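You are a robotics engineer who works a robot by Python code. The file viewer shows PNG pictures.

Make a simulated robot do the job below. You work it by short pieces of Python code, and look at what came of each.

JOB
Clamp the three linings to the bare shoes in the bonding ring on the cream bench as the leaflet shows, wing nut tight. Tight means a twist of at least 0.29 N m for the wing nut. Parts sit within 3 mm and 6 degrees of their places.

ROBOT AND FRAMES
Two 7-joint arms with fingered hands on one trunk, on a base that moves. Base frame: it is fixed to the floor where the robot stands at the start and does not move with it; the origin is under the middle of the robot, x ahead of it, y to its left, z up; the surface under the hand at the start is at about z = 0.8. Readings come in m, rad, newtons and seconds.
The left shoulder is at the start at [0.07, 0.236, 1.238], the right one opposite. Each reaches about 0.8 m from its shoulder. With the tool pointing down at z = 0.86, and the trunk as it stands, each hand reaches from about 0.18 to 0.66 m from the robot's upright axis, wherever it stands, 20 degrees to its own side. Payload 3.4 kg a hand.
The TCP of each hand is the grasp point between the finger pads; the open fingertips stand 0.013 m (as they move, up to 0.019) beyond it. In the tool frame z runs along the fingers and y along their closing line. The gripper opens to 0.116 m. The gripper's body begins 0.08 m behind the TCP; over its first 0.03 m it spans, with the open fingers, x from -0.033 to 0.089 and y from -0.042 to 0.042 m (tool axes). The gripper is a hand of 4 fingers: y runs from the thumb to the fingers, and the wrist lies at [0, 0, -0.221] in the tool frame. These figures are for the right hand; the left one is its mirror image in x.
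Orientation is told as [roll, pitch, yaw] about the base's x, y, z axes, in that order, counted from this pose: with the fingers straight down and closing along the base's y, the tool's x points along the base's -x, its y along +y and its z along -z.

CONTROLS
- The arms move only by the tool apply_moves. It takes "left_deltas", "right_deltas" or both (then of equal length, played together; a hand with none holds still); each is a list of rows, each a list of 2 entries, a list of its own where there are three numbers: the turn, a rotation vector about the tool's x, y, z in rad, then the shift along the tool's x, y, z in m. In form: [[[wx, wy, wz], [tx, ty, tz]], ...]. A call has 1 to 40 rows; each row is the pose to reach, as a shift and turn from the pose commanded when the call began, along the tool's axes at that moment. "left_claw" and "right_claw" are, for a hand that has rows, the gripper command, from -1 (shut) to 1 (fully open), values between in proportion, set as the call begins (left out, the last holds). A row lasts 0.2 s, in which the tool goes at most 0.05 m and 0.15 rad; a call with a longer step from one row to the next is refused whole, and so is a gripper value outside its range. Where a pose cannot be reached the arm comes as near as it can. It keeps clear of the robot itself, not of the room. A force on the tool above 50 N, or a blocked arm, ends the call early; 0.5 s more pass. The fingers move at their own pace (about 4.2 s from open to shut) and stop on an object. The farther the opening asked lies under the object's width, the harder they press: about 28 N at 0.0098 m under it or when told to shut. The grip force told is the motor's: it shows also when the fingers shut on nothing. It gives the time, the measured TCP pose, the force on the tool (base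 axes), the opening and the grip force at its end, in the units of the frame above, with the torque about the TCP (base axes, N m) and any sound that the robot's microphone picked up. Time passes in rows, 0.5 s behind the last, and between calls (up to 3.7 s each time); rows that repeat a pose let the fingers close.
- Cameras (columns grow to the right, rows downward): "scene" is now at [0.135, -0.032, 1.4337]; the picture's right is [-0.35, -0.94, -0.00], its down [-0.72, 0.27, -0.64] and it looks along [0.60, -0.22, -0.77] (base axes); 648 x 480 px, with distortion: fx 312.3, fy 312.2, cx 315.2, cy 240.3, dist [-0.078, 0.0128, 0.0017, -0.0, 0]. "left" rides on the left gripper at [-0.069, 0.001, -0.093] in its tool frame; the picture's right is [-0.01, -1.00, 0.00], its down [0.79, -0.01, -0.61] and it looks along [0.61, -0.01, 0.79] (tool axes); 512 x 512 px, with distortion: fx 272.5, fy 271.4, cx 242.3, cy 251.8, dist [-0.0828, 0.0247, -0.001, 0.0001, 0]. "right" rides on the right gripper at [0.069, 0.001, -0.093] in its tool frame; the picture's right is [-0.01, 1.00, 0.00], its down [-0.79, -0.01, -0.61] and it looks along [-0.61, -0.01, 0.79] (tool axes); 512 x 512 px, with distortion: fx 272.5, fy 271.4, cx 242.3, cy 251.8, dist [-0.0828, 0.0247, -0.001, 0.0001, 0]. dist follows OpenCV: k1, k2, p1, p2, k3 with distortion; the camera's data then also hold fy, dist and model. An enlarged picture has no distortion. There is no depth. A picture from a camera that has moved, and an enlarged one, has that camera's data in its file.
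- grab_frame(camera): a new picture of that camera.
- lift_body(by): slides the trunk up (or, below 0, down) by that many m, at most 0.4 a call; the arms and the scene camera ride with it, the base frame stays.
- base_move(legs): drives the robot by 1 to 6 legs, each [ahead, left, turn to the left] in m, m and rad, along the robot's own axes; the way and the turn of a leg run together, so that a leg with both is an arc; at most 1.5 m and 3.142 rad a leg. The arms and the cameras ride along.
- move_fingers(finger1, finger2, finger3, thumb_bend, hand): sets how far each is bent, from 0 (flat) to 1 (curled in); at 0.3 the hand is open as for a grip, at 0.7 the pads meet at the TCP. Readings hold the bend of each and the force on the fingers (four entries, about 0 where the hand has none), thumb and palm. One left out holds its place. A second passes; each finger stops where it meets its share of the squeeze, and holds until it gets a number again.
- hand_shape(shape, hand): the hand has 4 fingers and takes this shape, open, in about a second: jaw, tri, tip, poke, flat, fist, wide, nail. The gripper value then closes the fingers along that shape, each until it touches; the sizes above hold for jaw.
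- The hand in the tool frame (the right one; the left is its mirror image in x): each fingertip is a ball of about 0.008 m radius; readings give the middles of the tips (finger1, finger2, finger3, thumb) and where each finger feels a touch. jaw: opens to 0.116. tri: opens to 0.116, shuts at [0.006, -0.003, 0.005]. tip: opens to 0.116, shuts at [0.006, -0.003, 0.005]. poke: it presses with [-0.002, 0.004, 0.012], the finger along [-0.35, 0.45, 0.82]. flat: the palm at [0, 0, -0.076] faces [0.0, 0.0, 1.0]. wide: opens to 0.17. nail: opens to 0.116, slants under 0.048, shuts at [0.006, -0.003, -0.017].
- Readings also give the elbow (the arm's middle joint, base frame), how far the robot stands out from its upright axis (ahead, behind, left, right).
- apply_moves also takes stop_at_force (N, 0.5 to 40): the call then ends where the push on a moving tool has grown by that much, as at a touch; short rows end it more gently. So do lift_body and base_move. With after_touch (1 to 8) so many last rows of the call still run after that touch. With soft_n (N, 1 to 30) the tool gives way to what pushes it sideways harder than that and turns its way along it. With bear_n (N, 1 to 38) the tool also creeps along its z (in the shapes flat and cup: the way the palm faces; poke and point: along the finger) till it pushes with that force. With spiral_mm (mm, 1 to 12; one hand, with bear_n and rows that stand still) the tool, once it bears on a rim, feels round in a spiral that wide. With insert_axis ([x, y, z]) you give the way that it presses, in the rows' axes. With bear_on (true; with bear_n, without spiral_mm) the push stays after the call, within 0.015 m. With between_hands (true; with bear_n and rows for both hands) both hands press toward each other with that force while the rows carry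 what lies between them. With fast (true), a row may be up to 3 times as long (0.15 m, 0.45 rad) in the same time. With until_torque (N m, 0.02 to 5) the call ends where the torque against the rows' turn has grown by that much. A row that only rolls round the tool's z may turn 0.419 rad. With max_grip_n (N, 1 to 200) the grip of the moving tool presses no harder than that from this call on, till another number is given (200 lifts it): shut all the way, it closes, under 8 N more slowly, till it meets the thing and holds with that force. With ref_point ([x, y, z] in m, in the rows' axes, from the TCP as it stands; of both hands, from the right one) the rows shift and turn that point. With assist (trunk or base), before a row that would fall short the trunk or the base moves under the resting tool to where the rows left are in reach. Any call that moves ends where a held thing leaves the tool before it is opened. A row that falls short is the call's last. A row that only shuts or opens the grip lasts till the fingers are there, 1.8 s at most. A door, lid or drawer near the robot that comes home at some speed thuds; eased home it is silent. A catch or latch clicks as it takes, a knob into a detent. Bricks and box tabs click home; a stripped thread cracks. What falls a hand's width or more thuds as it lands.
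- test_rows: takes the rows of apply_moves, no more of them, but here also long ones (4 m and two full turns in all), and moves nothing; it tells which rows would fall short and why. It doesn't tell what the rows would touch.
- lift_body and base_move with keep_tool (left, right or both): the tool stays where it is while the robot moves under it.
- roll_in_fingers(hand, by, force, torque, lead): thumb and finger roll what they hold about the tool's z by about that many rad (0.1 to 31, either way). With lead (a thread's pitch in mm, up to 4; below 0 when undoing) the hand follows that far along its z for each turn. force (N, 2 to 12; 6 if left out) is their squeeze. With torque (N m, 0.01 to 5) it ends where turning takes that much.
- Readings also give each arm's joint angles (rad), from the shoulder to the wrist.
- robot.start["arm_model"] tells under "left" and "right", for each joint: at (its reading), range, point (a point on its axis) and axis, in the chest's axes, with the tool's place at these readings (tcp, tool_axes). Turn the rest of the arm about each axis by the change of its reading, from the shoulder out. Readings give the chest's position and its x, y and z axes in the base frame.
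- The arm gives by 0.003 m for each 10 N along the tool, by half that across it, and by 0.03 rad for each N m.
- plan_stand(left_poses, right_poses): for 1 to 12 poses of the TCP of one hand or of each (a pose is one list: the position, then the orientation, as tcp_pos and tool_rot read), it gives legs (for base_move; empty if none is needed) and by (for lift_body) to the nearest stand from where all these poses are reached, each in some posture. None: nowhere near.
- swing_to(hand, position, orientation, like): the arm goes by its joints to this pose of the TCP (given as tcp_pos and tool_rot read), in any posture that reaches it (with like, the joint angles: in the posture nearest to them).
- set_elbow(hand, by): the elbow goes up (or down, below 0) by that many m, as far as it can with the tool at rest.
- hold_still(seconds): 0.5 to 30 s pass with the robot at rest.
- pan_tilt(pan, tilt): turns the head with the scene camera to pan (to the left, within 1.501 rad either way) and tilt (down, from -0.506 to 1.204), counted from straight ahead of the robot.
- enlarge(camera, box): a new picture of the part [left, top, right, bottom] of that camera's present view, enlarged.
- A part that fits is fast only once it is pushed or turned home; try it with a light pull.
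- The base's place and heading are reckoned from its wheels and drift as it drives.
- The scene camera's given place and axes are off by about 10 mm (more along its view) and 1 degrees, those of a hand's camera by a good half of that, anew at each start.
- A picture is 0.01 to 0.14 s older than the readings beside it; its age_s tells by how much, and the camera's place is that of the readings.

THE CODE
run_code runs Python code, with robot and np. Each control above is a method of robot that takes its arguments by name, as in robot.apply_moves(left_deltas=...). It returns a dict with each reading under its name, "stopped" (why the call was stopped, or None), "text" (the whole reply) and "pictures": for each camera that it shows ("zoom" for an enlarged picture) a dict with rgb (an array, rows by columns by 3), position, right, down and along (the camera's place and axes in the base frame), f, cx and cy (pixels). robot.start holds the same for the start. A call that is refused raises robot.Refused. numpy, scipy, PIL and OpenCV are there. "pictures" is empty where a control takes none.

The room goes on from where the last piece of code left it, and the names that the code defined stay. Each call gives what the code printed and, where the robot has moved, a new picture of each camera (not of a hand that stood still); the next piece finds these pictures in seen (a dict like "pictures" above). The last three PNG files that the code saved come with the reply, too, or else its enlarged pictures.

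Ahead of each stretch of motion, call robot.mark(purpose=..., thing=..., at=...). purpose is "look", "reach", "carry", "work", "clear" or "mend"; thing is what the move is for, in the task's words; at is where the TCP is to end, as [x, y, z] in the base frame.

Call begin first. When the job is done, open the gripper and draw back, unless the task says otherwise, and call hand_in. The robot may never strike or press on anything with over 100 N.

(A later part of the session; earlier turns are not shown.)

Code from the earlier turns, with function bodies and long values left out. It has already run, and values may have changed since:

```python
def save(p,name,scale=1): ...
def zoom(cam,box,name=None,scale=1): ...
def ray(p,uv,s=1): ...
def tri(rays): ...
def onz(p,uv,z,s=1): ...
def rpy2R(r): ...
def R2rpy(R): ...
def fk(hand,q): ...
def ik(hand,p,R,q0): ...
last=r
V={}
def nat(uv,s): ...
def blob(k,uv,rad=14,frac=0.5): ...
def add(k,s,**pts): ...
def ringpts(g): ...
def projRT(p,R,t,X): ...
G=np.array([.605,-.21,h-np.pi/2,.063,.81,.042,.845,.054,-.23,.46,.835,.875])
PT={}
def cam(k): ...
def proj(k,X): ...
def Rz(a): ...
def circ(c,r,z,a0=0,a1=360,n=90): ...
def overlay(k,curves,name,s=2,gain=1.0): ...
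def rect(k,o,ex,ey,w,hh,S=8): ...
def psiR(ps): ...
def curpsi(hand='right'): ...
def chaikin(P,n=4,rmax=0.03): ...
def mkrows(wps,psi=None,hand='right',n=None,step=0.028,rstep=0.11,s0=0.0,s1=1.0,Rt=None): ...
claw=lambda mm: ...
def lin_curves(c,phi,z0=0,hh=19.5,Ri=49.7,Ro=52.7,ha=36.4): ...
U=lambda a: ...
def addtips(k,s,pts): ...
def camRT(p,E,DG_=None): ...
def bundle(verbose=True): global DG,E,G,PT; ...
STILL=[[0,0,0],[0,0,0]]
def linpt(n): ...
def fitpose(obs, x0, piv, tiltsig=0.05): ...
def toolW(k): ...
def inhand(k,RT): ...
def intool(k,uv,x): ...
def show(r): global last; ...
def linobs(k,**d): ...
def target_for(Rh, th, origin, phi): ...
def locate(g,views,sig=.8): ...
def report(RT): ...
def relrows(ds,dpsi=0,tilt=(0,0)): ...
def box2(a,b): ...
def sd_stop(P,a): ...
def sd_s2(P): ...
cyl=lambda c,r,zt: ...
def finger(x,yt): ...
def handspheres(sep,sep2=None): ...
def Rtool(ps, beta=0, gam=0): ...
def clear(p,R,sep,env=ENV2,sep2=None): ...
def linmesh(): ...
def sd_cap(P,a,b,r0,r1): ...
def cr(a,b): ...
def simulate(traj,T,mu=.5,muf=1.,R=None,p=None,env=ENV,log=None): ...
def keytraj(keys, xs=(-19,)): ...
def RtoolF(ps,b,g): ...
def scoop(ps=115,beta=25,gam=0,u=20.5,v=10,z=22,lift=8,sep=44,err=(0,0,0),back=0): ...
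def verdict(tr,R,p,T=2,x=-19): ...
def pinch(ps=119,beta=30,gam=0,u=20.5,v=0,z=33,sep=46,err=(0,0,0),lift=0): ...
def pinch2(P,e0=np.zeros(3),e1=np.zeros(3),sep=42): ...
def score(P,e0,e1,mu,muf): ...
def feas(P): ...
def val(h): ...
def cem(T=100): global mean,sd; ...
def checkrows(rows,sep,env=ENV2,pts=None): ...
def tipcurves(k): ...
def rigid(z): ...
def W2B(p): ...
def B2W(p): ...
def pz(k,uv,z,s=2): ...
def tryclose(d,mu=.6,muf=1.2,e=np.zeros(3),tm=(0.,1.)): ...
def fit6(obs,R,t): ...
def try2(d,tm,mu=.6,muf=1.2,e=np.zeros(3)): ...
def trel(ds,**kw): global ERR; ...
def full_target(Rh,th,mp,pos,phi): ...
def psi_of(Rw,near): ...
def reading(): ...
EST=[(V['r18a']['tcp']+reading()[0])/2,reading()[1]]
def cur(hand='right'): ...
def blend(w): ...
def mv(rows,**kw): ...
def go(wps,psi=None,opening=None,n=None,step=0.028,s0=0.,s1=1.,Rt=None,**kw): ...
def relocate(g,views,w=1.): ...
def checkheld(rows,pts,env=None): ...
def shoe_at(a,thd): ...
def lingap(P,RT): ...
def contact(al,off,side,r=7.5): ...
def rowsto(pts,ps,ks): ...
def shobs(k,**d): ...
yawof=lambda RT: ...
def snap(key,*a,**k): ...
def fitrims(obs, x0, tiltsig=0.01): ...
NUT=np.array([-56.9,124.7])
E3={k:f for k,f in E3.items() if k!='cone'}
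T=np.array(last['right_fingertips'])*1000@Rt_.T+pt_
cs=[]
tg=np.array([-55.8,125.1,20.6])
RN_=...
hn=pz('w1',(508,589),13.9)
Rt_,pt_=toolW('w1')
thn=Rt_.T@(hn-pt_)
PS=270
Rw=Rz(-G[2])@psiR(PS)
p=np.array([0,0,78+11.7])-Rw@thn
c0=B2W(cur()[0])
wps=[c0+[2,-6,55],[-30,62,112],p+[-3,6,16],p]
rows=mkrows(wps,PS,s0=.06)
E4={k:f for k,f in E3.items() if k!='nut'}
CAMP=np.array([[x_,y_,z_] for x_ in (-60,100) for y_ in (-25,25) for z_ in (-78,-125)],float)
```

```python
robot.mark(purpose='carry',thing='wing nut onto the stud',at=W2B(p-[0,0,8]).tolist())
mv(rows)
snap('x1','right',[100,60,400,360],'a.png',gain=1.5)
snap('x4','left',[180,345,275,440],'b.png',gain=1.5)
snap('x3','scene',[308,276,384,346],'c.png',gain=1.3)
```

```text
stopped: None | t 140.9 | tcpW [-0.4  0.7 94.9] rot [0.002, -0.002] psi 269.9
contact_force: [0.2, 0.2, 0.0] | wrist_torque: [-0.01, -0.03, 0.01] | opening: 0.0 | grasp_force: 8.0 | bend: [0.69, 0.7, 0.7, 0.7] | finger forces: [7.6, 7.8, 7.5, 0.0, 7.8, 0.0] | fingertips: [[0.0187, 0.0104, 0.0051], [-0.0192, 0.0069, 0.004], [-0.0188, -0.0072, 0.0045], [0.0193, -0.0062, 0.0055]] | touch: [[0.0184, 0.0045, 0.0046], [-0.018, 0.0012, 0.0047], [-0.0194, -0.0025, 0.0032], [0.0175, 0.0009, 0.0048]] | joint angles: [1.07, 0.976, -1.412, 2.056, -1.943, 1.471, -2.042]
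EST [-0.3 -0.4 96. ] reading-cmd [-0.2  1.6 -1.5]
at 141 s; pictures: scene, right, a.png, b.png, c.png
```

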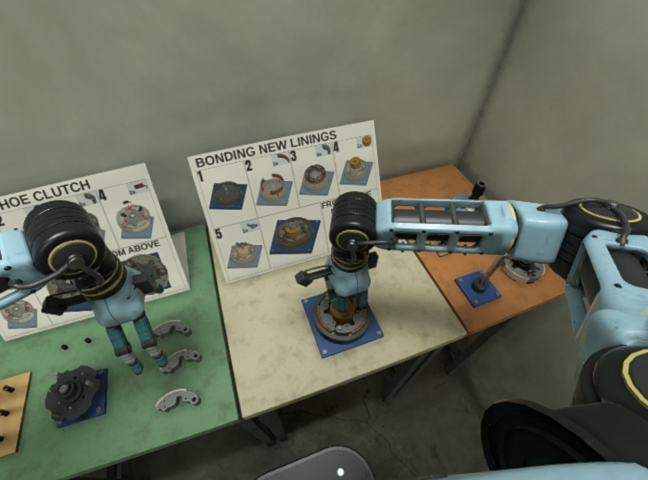

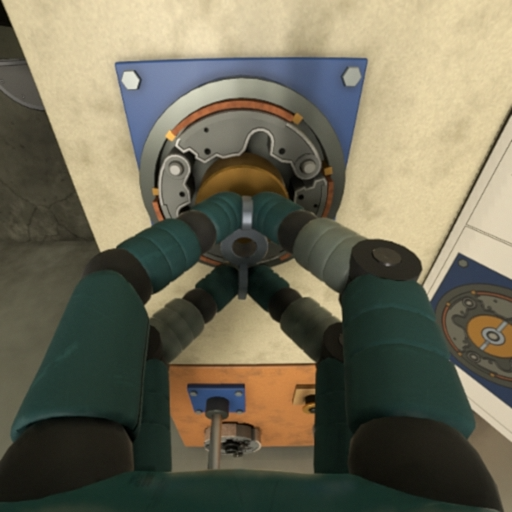

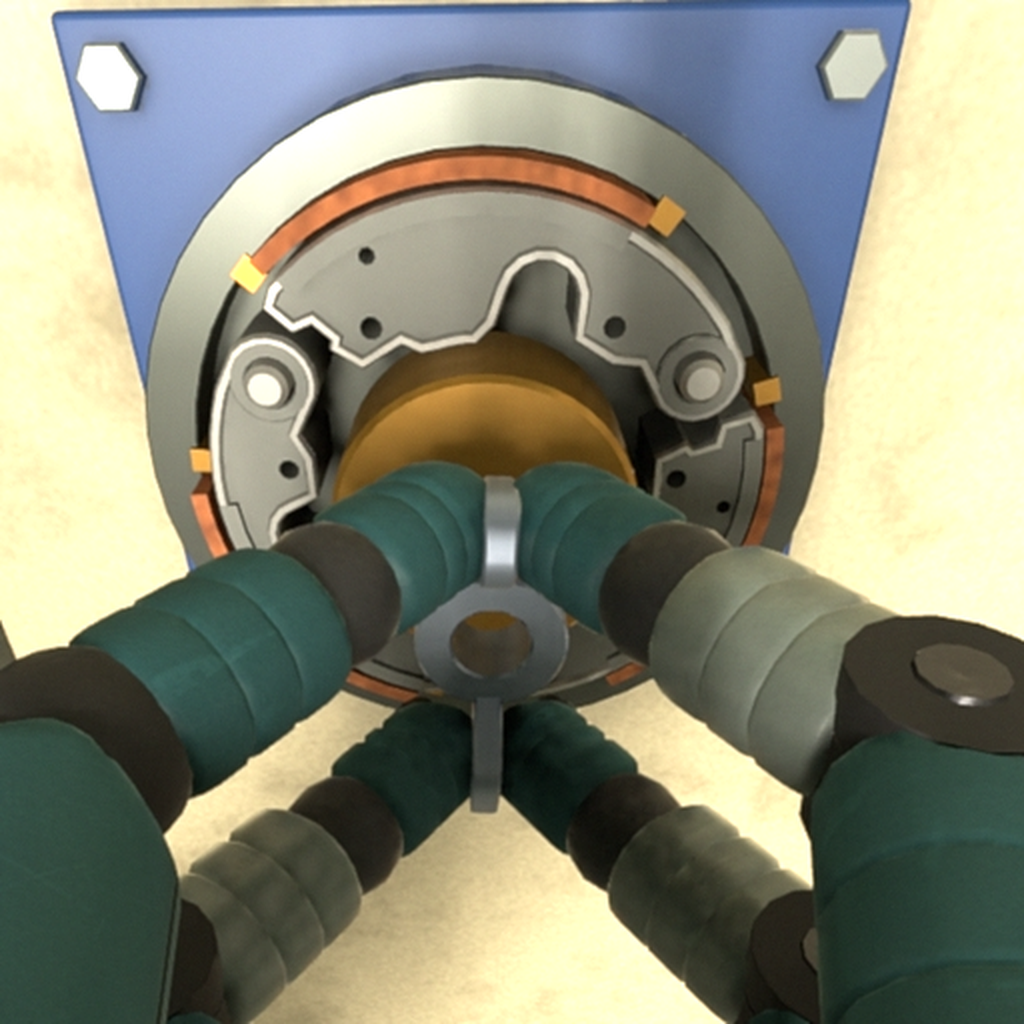

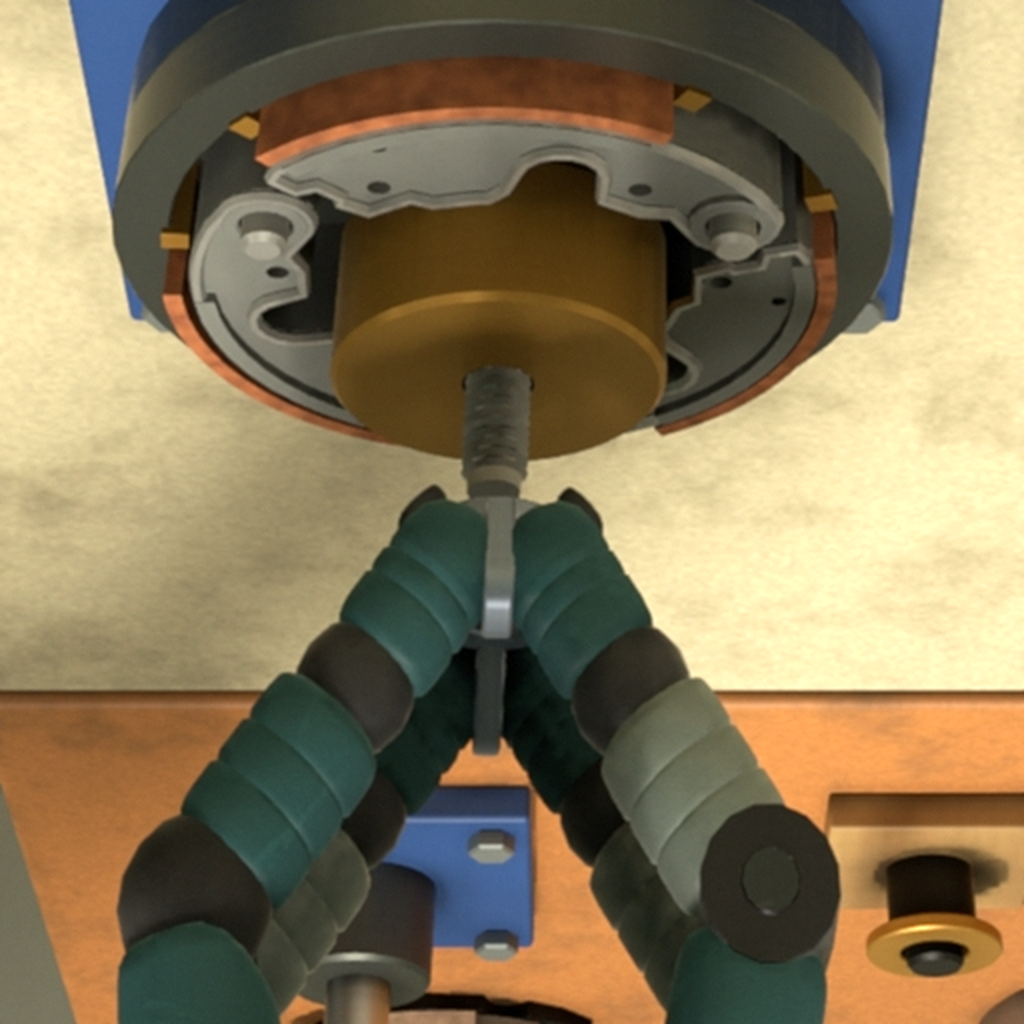

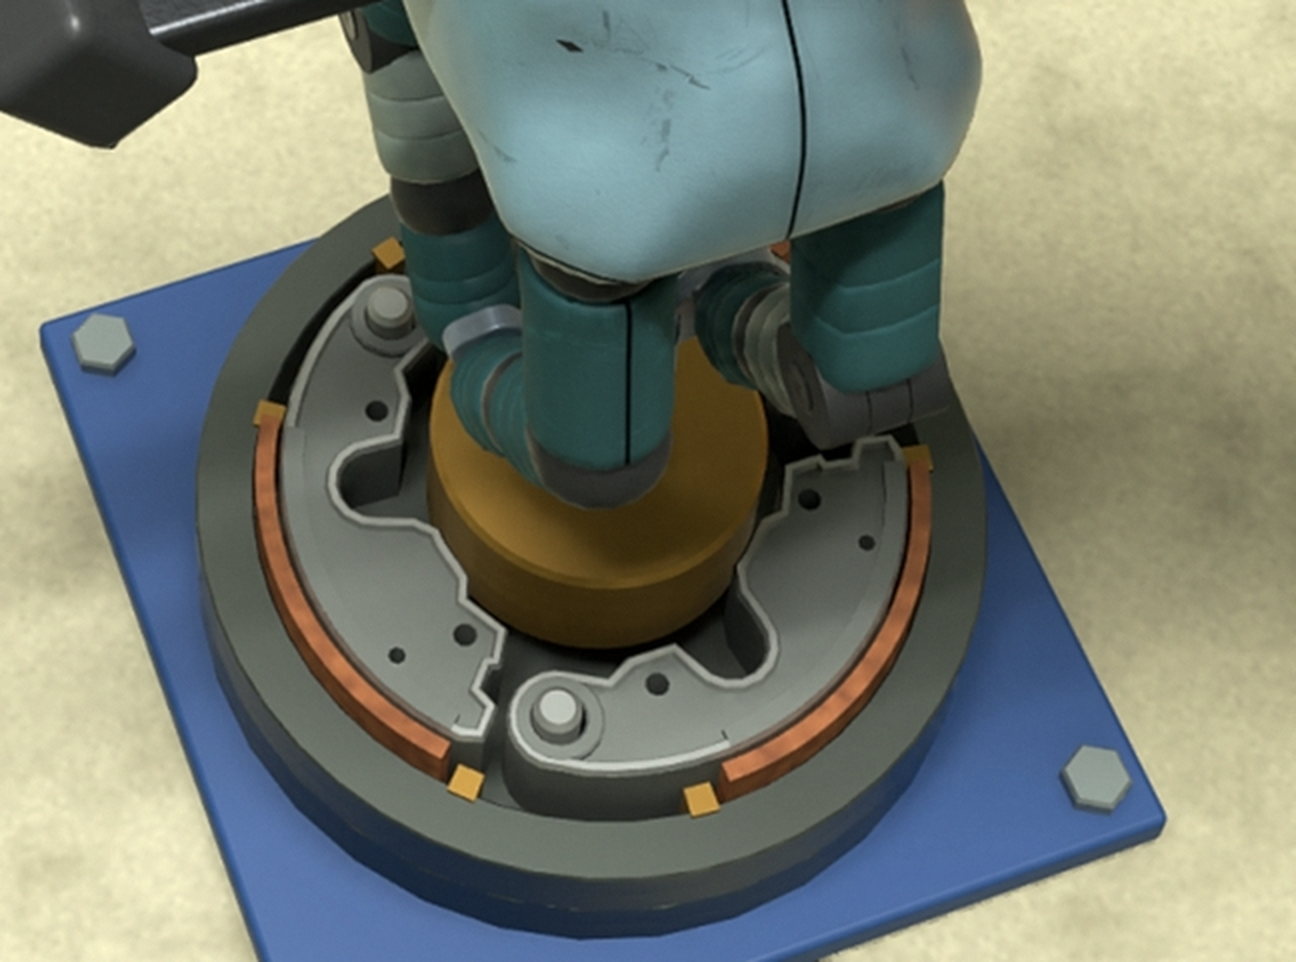

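```python
snap('x2','right',[160,150,330,320],'a.png',gain=1.3)
snap('x5','left',[206,378,246,418],'b.png',gain=1.7)
add('x1',2,bFL=(108,76),bBL=(855,64),s5=(248,274),s4=(667,216),s3=(766,391),pC=(264,390),pA=(703,381))
relocate('x',['x1','x2'])
add('x4',2,pC=(261,246),pA=(734,247),s5=(246,126),s6=(175,240),s4=(692,99),s3=(820,202))
locate('xl',['x4','x5'],.5)
Rt_,pt_=toolW('x2');hn=Rt_@thn+pt_;print(hn,pz('x1',(491,646),hn[2]))
overlay('x5',[np.r_[circ(hn,10.4,hn[2]),circ(hn,10.4,hn[2]-11.7)],np.c_[np.zeros(60),np.zeros(60),np.linspace(56,110,60)]],'b.png',gain=1.7)
overlay('x2',[np.r_[circ(hn,10.4,hn[2]),circ(hn,5.3,hn[2]),circ(hn,5.3,hn[2]-11.7)],circ([0,0],4,72.4)],'a.png',gain=1.3)
```

```text
x [ 1.2 -2.4 -2.5  0.5  0.3  0.4] res [-0.3  0.1  0.1 -0.2  0.3 -0.3  0.3 -0.   0.3  0.1  0.2 -0.1 -0.8  0.5]
EST [-0.7 -0.1 96.3]
xl [ 2.9  0.1 -0.3 -0.6 -0.6 -0.9] res [ 0.3  0.5 -0.3  0.5  0.3 -0.5 -0.2 -0.1 -0.3  0.   0.1 -0.5]
[-0.487   0.8548 89.6186] [-0.1907  0.7208 89.6186]
at 141 s; pictures: b.png, a.png
```

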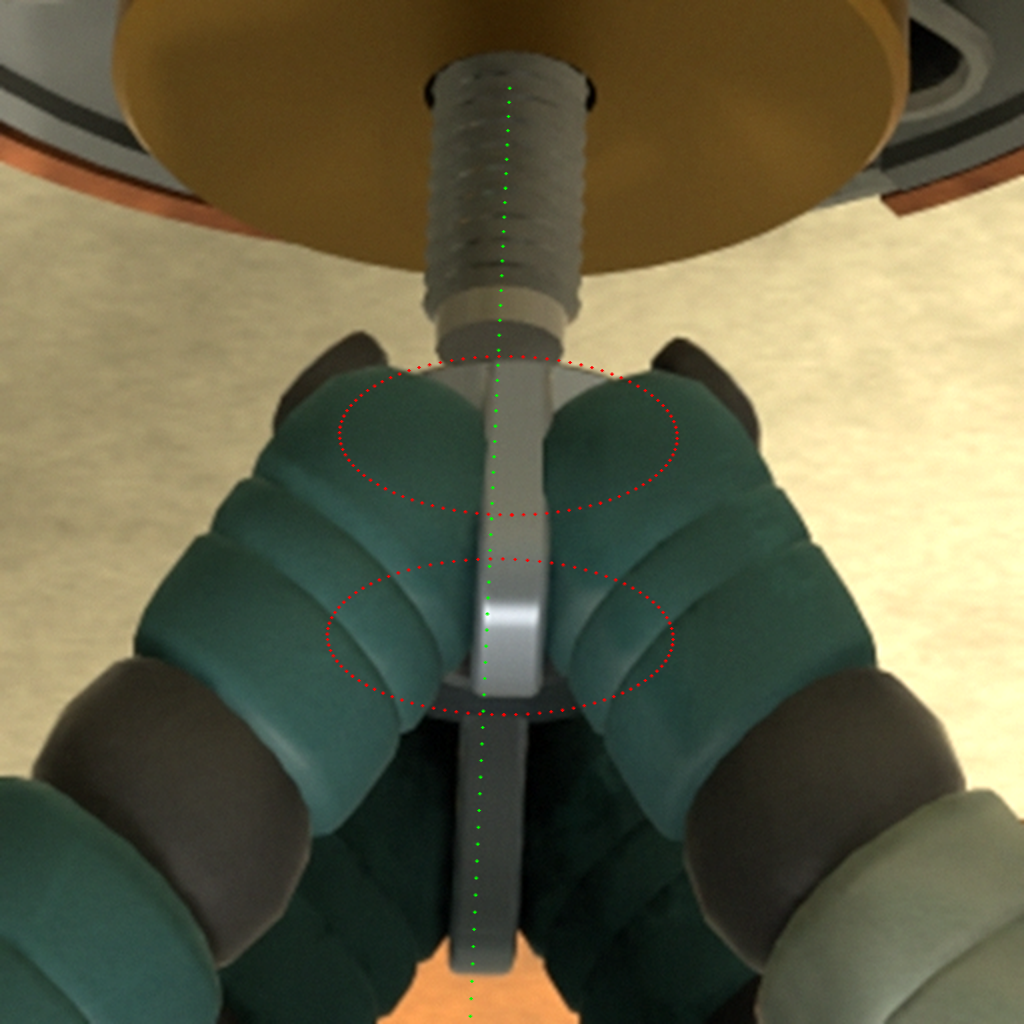

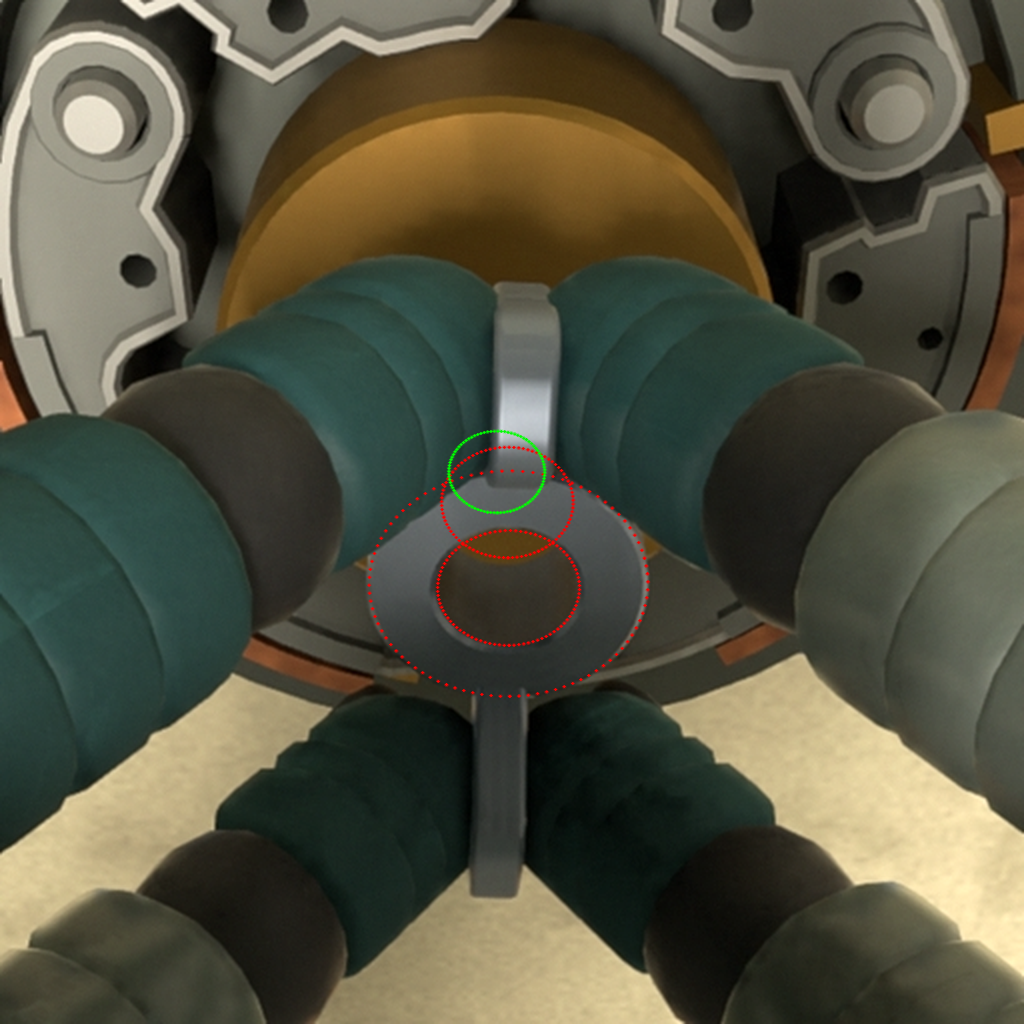

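```python
d=np.array([.25,-.8])
mv(relrows([np.r_[d,-2],np.r_[d,-4.5]]+[np.r_[d,-z_] for z_ in np.arange(6,16.1,1.25)]),stop_at_force=2.5)
print('F in W',(Rz(-G[2])@np.array(last['right_contact_force'])).round(1))
snap('x2','right',[160,150,330,320],'a.png',gain=1.3)
snap('x5','left',[206,372,246,412],'b.png',gain=1.7)
```

```text
stopped: stopped in row 11 (right hand): the force on the tool changed by as much as was asked; the commanded pose now lies on the row's line, as far along as the tool got | t 143.9 | tcpW [ 0.9 -1.7 81.7] rot [0.0, 0.002] psi 269.8
contact_force: [0.0, -0.8, 0.1] | wrist_torque: [0.14, -0.05, -0.01] | opening: 0.0 | grasp_force: 8.3 | bend: [0.69, 0.7, 0.7, 0.7] | finger forces: [8.8, 7.1, 6.7, 0.0, 8.4, 0.0] | fingertips: [[0.0187, 0.0104, 0.0051], [-0.019, 0.0079, 0.0036], [-0.0188, -0.0072, 0.0045], [0.0196, -0.0047, 0.0049]] | touch: [[0.0181, 0.0037, 0.0052], [-0.0184, 0.0021, 0.0036], [-0.0191, -0.0025, 0.0037], [0.0176, -0.0001, 0.0053]] | joint angles: [1.044, 0.972, -1.429, 2.037, -1.972, 1.436, -2.047] | stopped in row 11 (right hand): the force on the tool changed by as much as was asked; the commanded pose now lies on the row's line, as far along as the tool got
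EST [ 0.9 -1.7 81.7] reading-cmd [ 1.4 -0.8  1.4]
F in W [0.7 0.3 0.1]
at 144 s; pictures: scene, right, a.png, b.png
```

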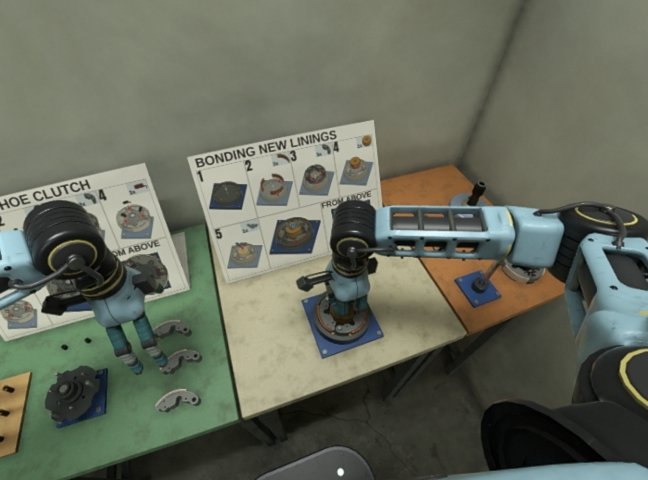

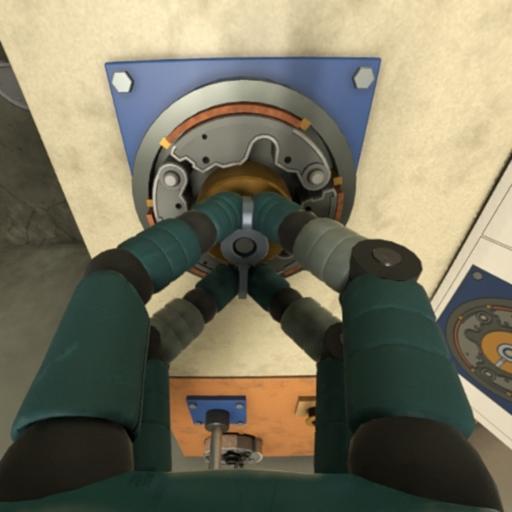

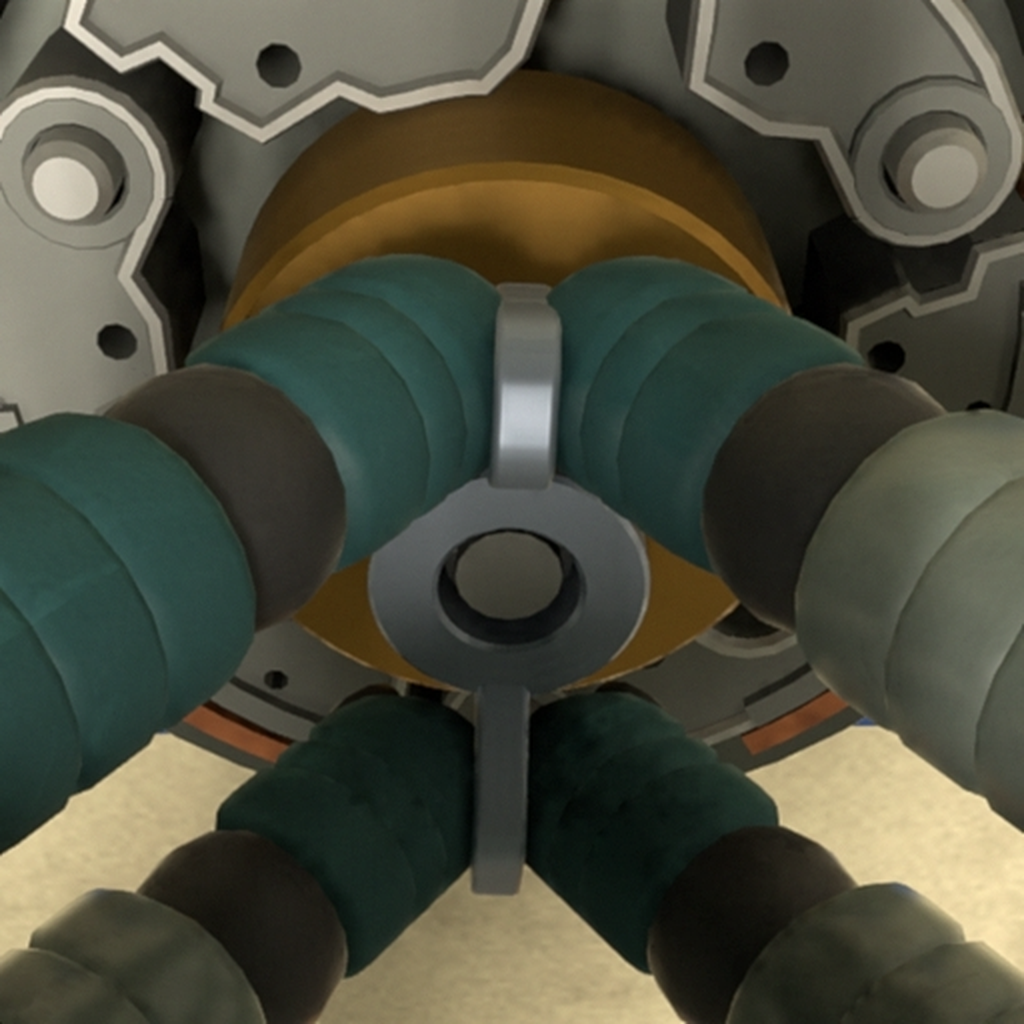

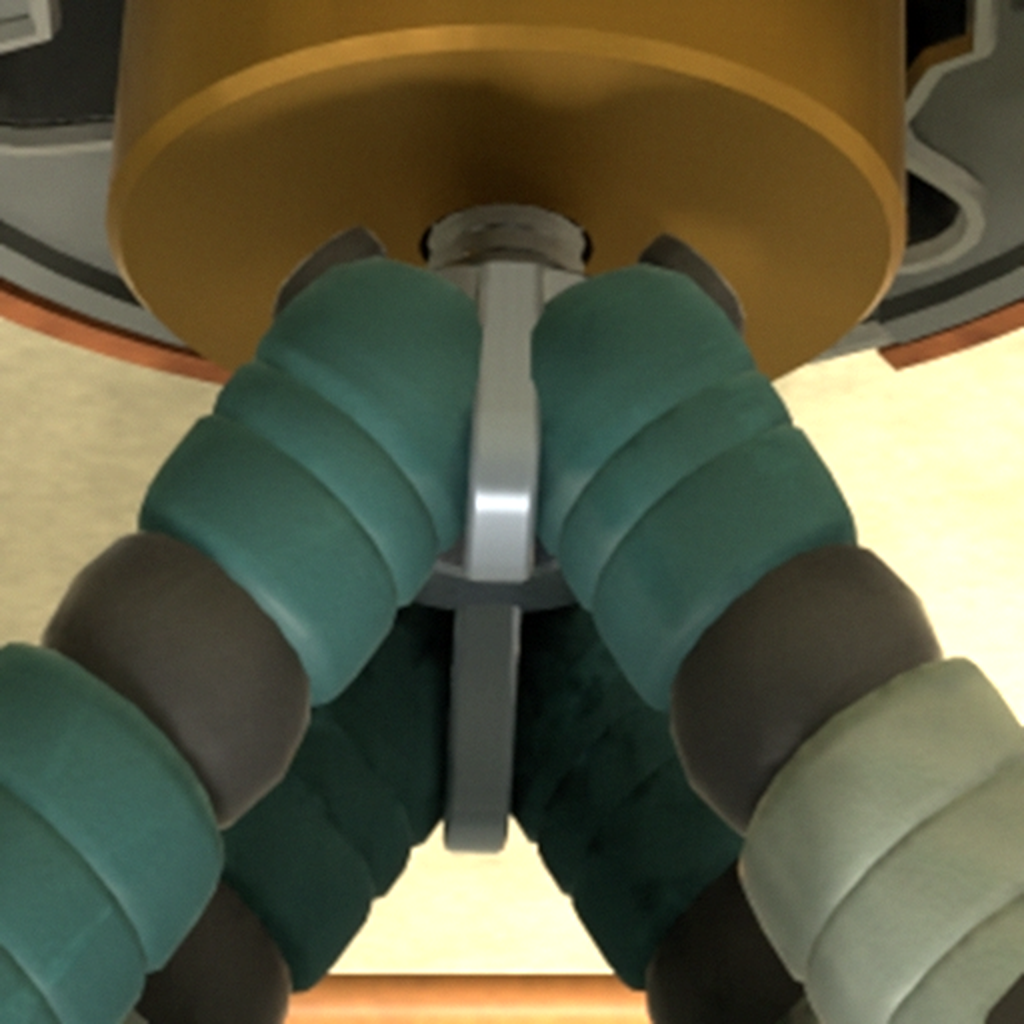

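```python
add('x2',2,pC=(65,188),pA=(943,175))
relocate('x',['x2'])
def nutz(k,uv,r):
    # height at which the pixel's ray is r from the stud axis on the camera's side (r<0: far side)
    zs=np.linspace(50,100,501);P_=np.array([pz(k,uv,z_) for z_ in zs]);return zs[np.argmin(abs(P_[:,0]+r))]
print('hub bottom',nutz('x5',(510,262),10.4),'hub top',nutz('x5',(490,612),-10.4))
def turn(ang,step=.39,ref=None,**kw):
    n=int(np.ceil(abs(ang)/step));rows=[[[0,0,ang*(i+1)/n],[0,0,0]] for i in range(n)]
    if ref is not None: kw['ref_point']=(np.array(ref)/1000).tolist()
    show(robot.apply_moves(right_deltas=rows,**kw));blend(1);print('EST',B2W(EST[0]).round(1))
robot.mark(purpose='work',thing='wing nut',at=W2B([0,0,80]).tolist())
try:
    turn(np.radians(285),ref=[-.2,.9,12],bear_n=3,until_torque=.2)
    snap('z2','right',[130,120,360,350],'a.png',gain=1.3)
    snap('z5','left',[206,372,246,412],'b.png',gain=1.7)
except robot.Refused as e: print('refused',e)
```

```text
x [ 0.  -0.7 -0.8  1.2  0.9 -1. ] res [ 0.1 -0.1 -0.   0. ]
EST [-0.4 -0.9 80.8]
hub bottom 64.7 hub top 76.4
stopped: None | t 147.0 | tcpW [-0.2 -0.9 79.1] rot [-0.004, 0.005] psi 344.8
contact_force: [1.0, -1.3, 1.9] | wrist_torque: [0.08, 0.12, 0.07] | opening: 0.0 | grasp_force: 7.2 | bend: [0.69, 0.7, 0.7, 0.7] | finger forces: [8.3, 7.7, 6.5, 0.0, 9.8, 0.1] | fingertips: [[0.0186, 0.0088, 0.004], [-0.019, 0.0079, 0.0036], [-0.0188, -0.0072, 0.0045], [0.019, -0.0063, 0.0055]] | touch: [[0.0196, 0.0041, 0.0055], [-0.0188, 0.0022, 0.0041], [-0.0192, -0.0025, 0.0038], [0.0195, -0.0004, 0.005]] | joint angles: [0.534, 0.812, -0.841, 2.026, -2.21, 1.723, 2.763]
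EST [-0.2 -0.9 79.1]
at 147 s; pictures: scene, right, a.png, b.png
```

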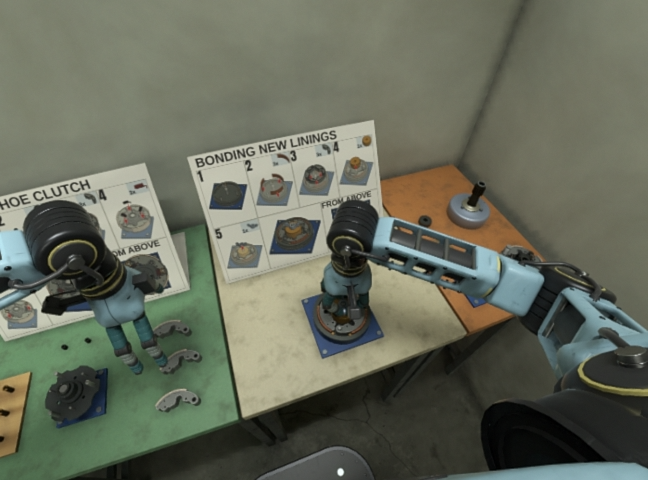

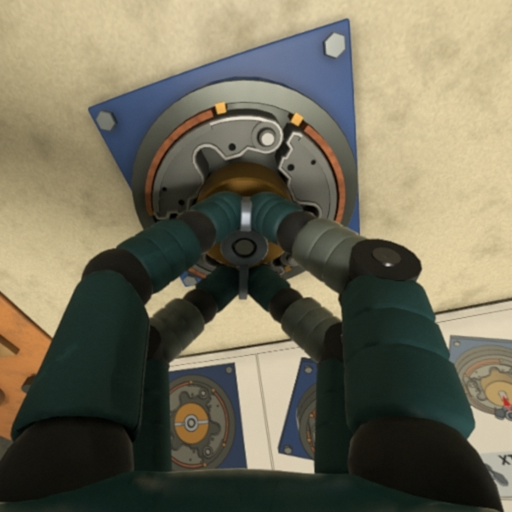

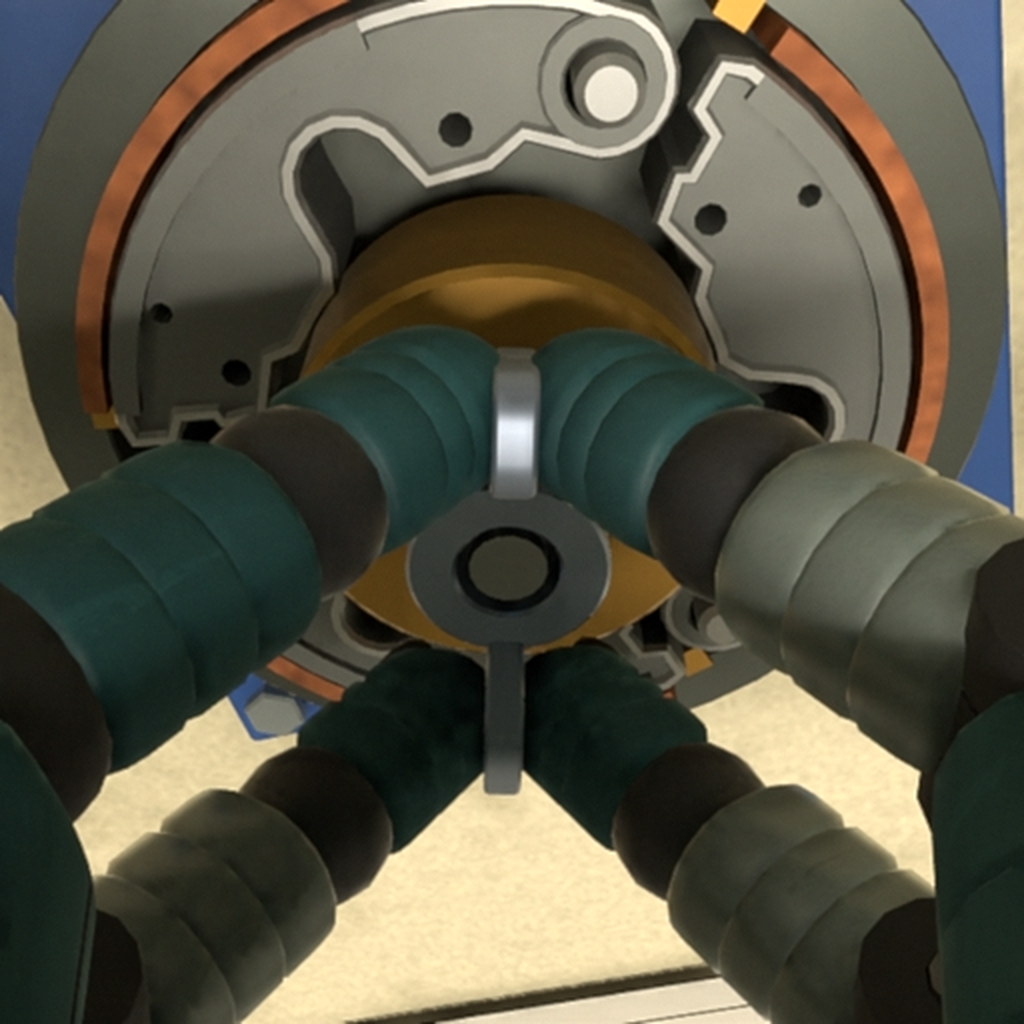

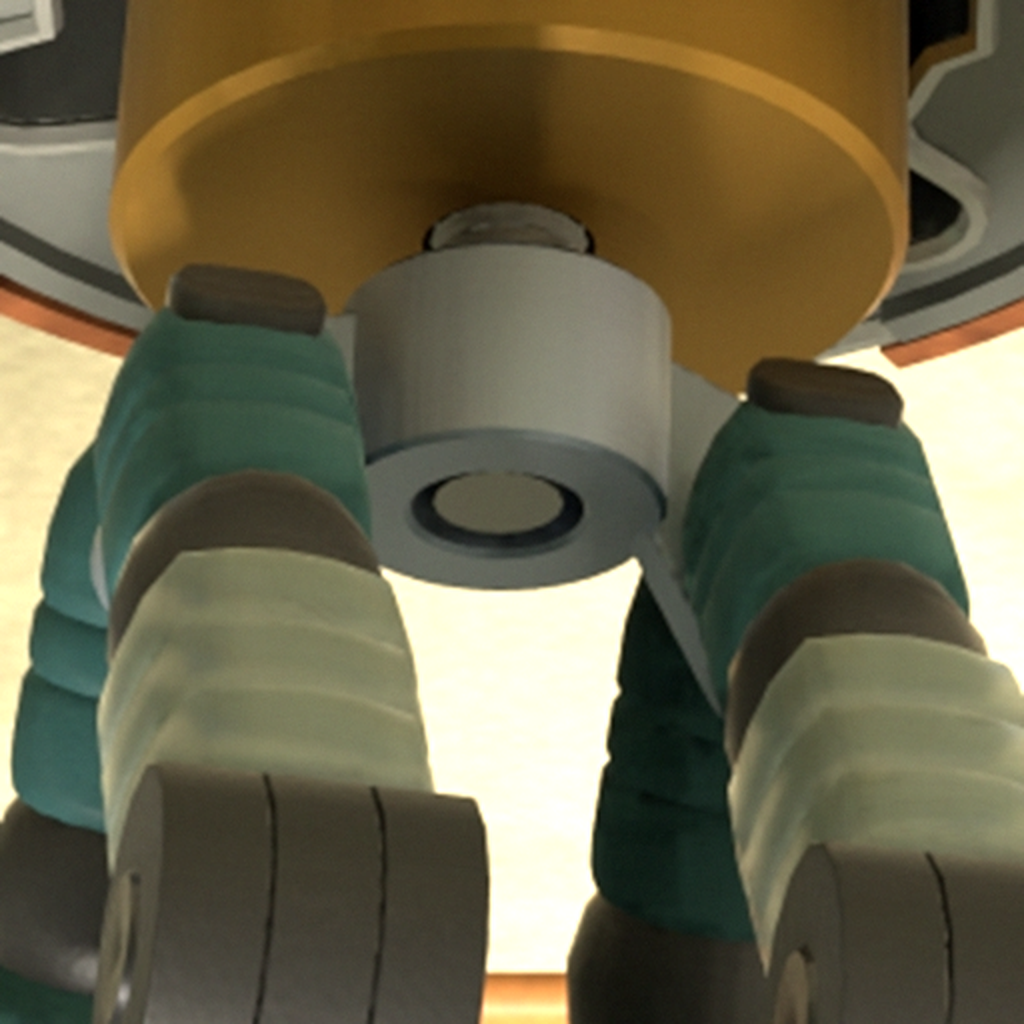

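```python
def lcal(*keys):
    snap('lc','left',[170,318,280,428],None)
    add('lc',2,bFL=(172,157),bBL=(877,161),s5=(303,354),s6=(238,454),s4=(691,329),s3=(804,421))
    locate('lc%d'%int(last['time']*10),['lc',*keys],.5)
lcal('z5')
print('cone hole',nutz('z5',(508,202),5.5),'cone rim',nutz('z5',(510,48),24.5),'hub bottom',nutz('z5',(508,244),10.4),'hub top near',nutz('z5',(500,431),10.3),'far',nutz('z5',(497,590),-10.2),'centre',nutz('z5',(498,513),0),'stud',nutz('z5',(498,503),0))
print(last['text'])
```

```text
lc1470 [ 1.5 -0.2  0.1  0.7  0.6 -0.8] res [-0.2 -0.1  0.1  0.   0.4 -0.  -0.1  0.2 -0.  -0.2 -0.2  0.1]
cone hole 56.3 cone rim 56.3 hub bottom 61.4 hub top near 72.9 far 73.0 centre 73.0 stud 72.4
time: 147.0
left_tcp_pos: [0.7459, 0.092, 0.9704]
left_tool_rot: [-0.003, -0.003, 1.197]
left_contact_force: [0.6, 0.0, 0.7]
left_wrist_torque: [0.03, -0.03, 0.0]
left_opening: 0.1159
left_grasp_force: 0.1
left_shape: jaw
left_bend: [0.3, 0.3, 0.3, 0.3]
left_finger forces: [0.0, 0.1, 0.0, 0.0, 0.0, 0.0]
left_fingertips: [[-0.0198, 0.0658, 0.0052], [0.019, 0.0656, 0.0063], [0.0187, -0.0653, 0.0053], [-0.0191, -0.0656, 0.005]]
left_joint angles: [1.489, 0.805, -1.618, 1.977, -1.674, 1.496, 1.154]
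left_elbow: [0.7026, 0.3951, 1.2216]
right_tcp_pos: [0.6016, -0.2172, 0.8769]
right_tool_rot: [-0.004, 0.005, -0.633]
right_contact_force: [1.0, -1.3, 1.9]
right_wrist_torque: [0.08, 0.12, 0.07]
right_opening: 0.0
right_grasp_force: 7.2
right_shape: jaw
right_bend: [0.69, 0.7, 0.7, 0.7]
right_finger forces: [8.3, 7.7, 6.5, 0.0, 9.8, 0.1]
right_fingertips: [[0.0186, 0.0088, 0.004], [-0.019, 0.0079, 0.0036], [-0.0188, -0.0072, 0.0045], [0.019, -0.0063, 0.0055]]
right_touch: [[0.0196, 0.0041, 0.0055], [-0.0188, 0.0022, 0.0041], [-0.0192, -0.0025, 0.0038], [0.0195, -0.0004, 0.005]]
right_joint angles: [0.534, 0.812, -0.841, 2.026, -2.21, 1.723, 2.763]
right_elbow: [0.334, -0.3571, 1.0699]
right joints allow a turn about the tool's z of: [0.524, -5.934]
trunk travel left (down, up): [-0.744, 0.196]
robot x, y, heading: [0.2965, 0.1029, -0.349]
stands out: [0.502, 0.263, 0.475, 0.495]
chest position: [0.2988, 0.0993, 1.2375]
chest axes: [[0.9397, -0.3419, -0.0026], [0.3419, 0.9397, 0.0001], [0.0024, -0.001, 1.0]]
head pan, tilt: [-0.354, 0.869]
at 147 s; pictures: 320_zoom.png
```

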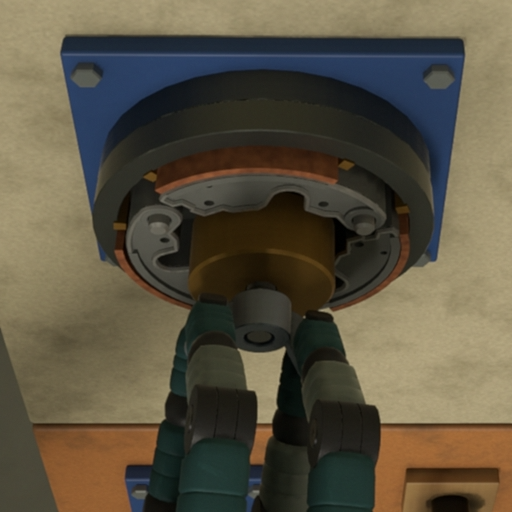

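```python
print([ (j['range']) for j in robot.start['arm_model']['right']['joints']] if 'joints' in robot.start['arm_model']['right'] else robot.start['arm_model']['right'].keys())
a0=np.radians(22)
rows=[[[0,0,a0],[0,0,0]]]+[[[0,0,a0-2*np.pi*(i+1)/16],[0,0,0]] for i in range(16)]
print(robot.test_rows(right_deltas=rows)['text'][:700])
```

```text
dict_keys(['at', 'range', 'point', 'axis', 'slides', 'tcp', 'tool_axes'])
every row is in reach
right fingertips at the last pose, as now bent (base frame): [[0.599, -0.198, 0.871], [0.618, -0.231, 0.872], [0.604, -0.239, 0.872], [0.586, -0.206, 0.871]]
at 147 s; pictures: scene
```

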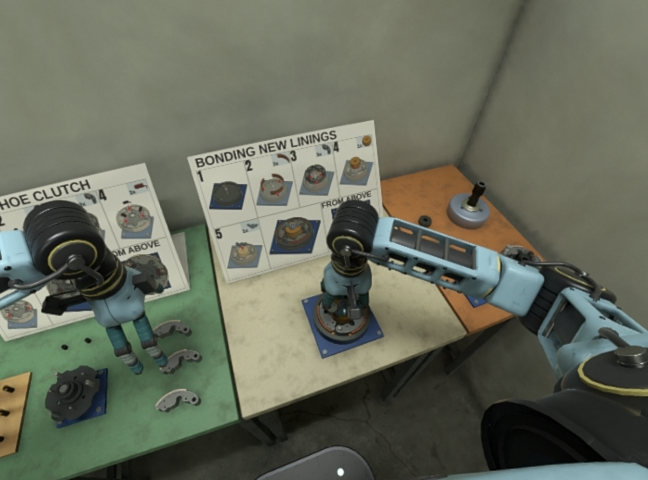

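```python
print(robot.start['arm_model']['right']['range'][-1])
REF=[-.2,.8,12]
robot.mark(purpose='work',thing='wing nut',at=W2B([0,0,78]).tolist())
turn(np.radians(23.5),step=.415,ref=REF,bear_n=2,until_torque=.2)
def letgo(op=50):
    show(robot.apply_moves(right_deltas=[[[0,0,0],[0,0,0]]],right_claw=claw(op)));blend(1)
letgo()
if last['right_opening']>.046:
    turn(-2*np.pi,step=.41,ref=REF)
    print(last["right joints allow a turn about the tool's z of"])
snap('z2','right',[110,100,380,370],'a.png',gain=1.3)
snap('z5','left',[196,362,256,422],'b.png',gain=1.7)
```

```text
[-3.00197, 3.00197]
stopped: None | t 148.0 | tcpW [-0.4 -1.2 79.1] rot [-0.004, 0.0] psi 321.3
contact_force: [2.1, 0.2, 2.3] | wrist_torque: [0.09, 0.08, 0.06] | opening: 0.0 | grasp_force: 7.6 | bend: [0.69, 0.7, 0.7, 0.7] | finger forces: [9.2, 8.1, 5.6, 0.0, 9.5, 0.1] | fingertips: [[0.0186, 0.0088, 0.004], [-0.019, 0.0079, 0.0036], [-0.0188, -0.0072, 0.0045], [0.019, -0.0063, 0.0055]] | touch: [[0.0187, 0.0032, 0.0047], [-0.0177, 0.0019, 0.0037], [-0.0197, -0.0022, 0.0042], [0.0186, -0.0004, 0.0045]] | joint angles: [0.333, 0.642, -0.588, 2.03, -2.391, 1.874, 3.033]
EST [-0.4 -1.2 79.1]
stopped: None | t 149.4 | tcpW [-0.5 -1.4 78.6] rot [-0.005, -0.001] psi 321.4
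contact_force: [0.4, -0.8, -0.6] | mean force: [0.82, -0.03, 0.64] | wrist_torque: [0.0, -0.01, -0.02] | opening: 0.0501 | grasp_force: 0.1 | bend: [0.53, 0.53, 0.53, 0.53] | finger forces: [0.0, 0.0, 0.1, 0.0, 0.1, 0.0] | fingertips: [[0.0192, 0.0331, 0.0048], [-0.0189, 0.0326, 0.005], [-0.019, -0.0322, 0.0035], [0.0199, -0.0322, 0.0043]] | joint angles: [0.314, 0.618, -0.564, 2.028, -2.419, 1.892, 3.011]
stopped: None | t 153.4 | tcpW [ 1.8 -1.4 78.2] rot [-0.002, -0.005] psi 321.3
contact_force: [0.5, -0.1, -0.5] | wrist_torque: [-0.01, 0.02, 0.0] | opening: 0.0499 | grasp_force: 0.0 | bend: [0.53, 0.53, 0.53, 0.53] | finger forces: [0.0, 0.0, 0.0, 0.1, 0.0, 0.0] | fingertips: [[0.0192, 0.0331, 0.0048], [-0.0189, 0.0326, 0.005], [-0.019, -0.0322, 0.0035], [0.0199, -0.0322, 0.0043]] | joint angles: [1.012, 0.969, -1.4, 2.035, -1.99, 1.45, -2.953]
EST [ 1.8 -1.4 78.2]
[6.283, 0.0]
at 153 s; pictures: scene, right, a.png, b.png
```

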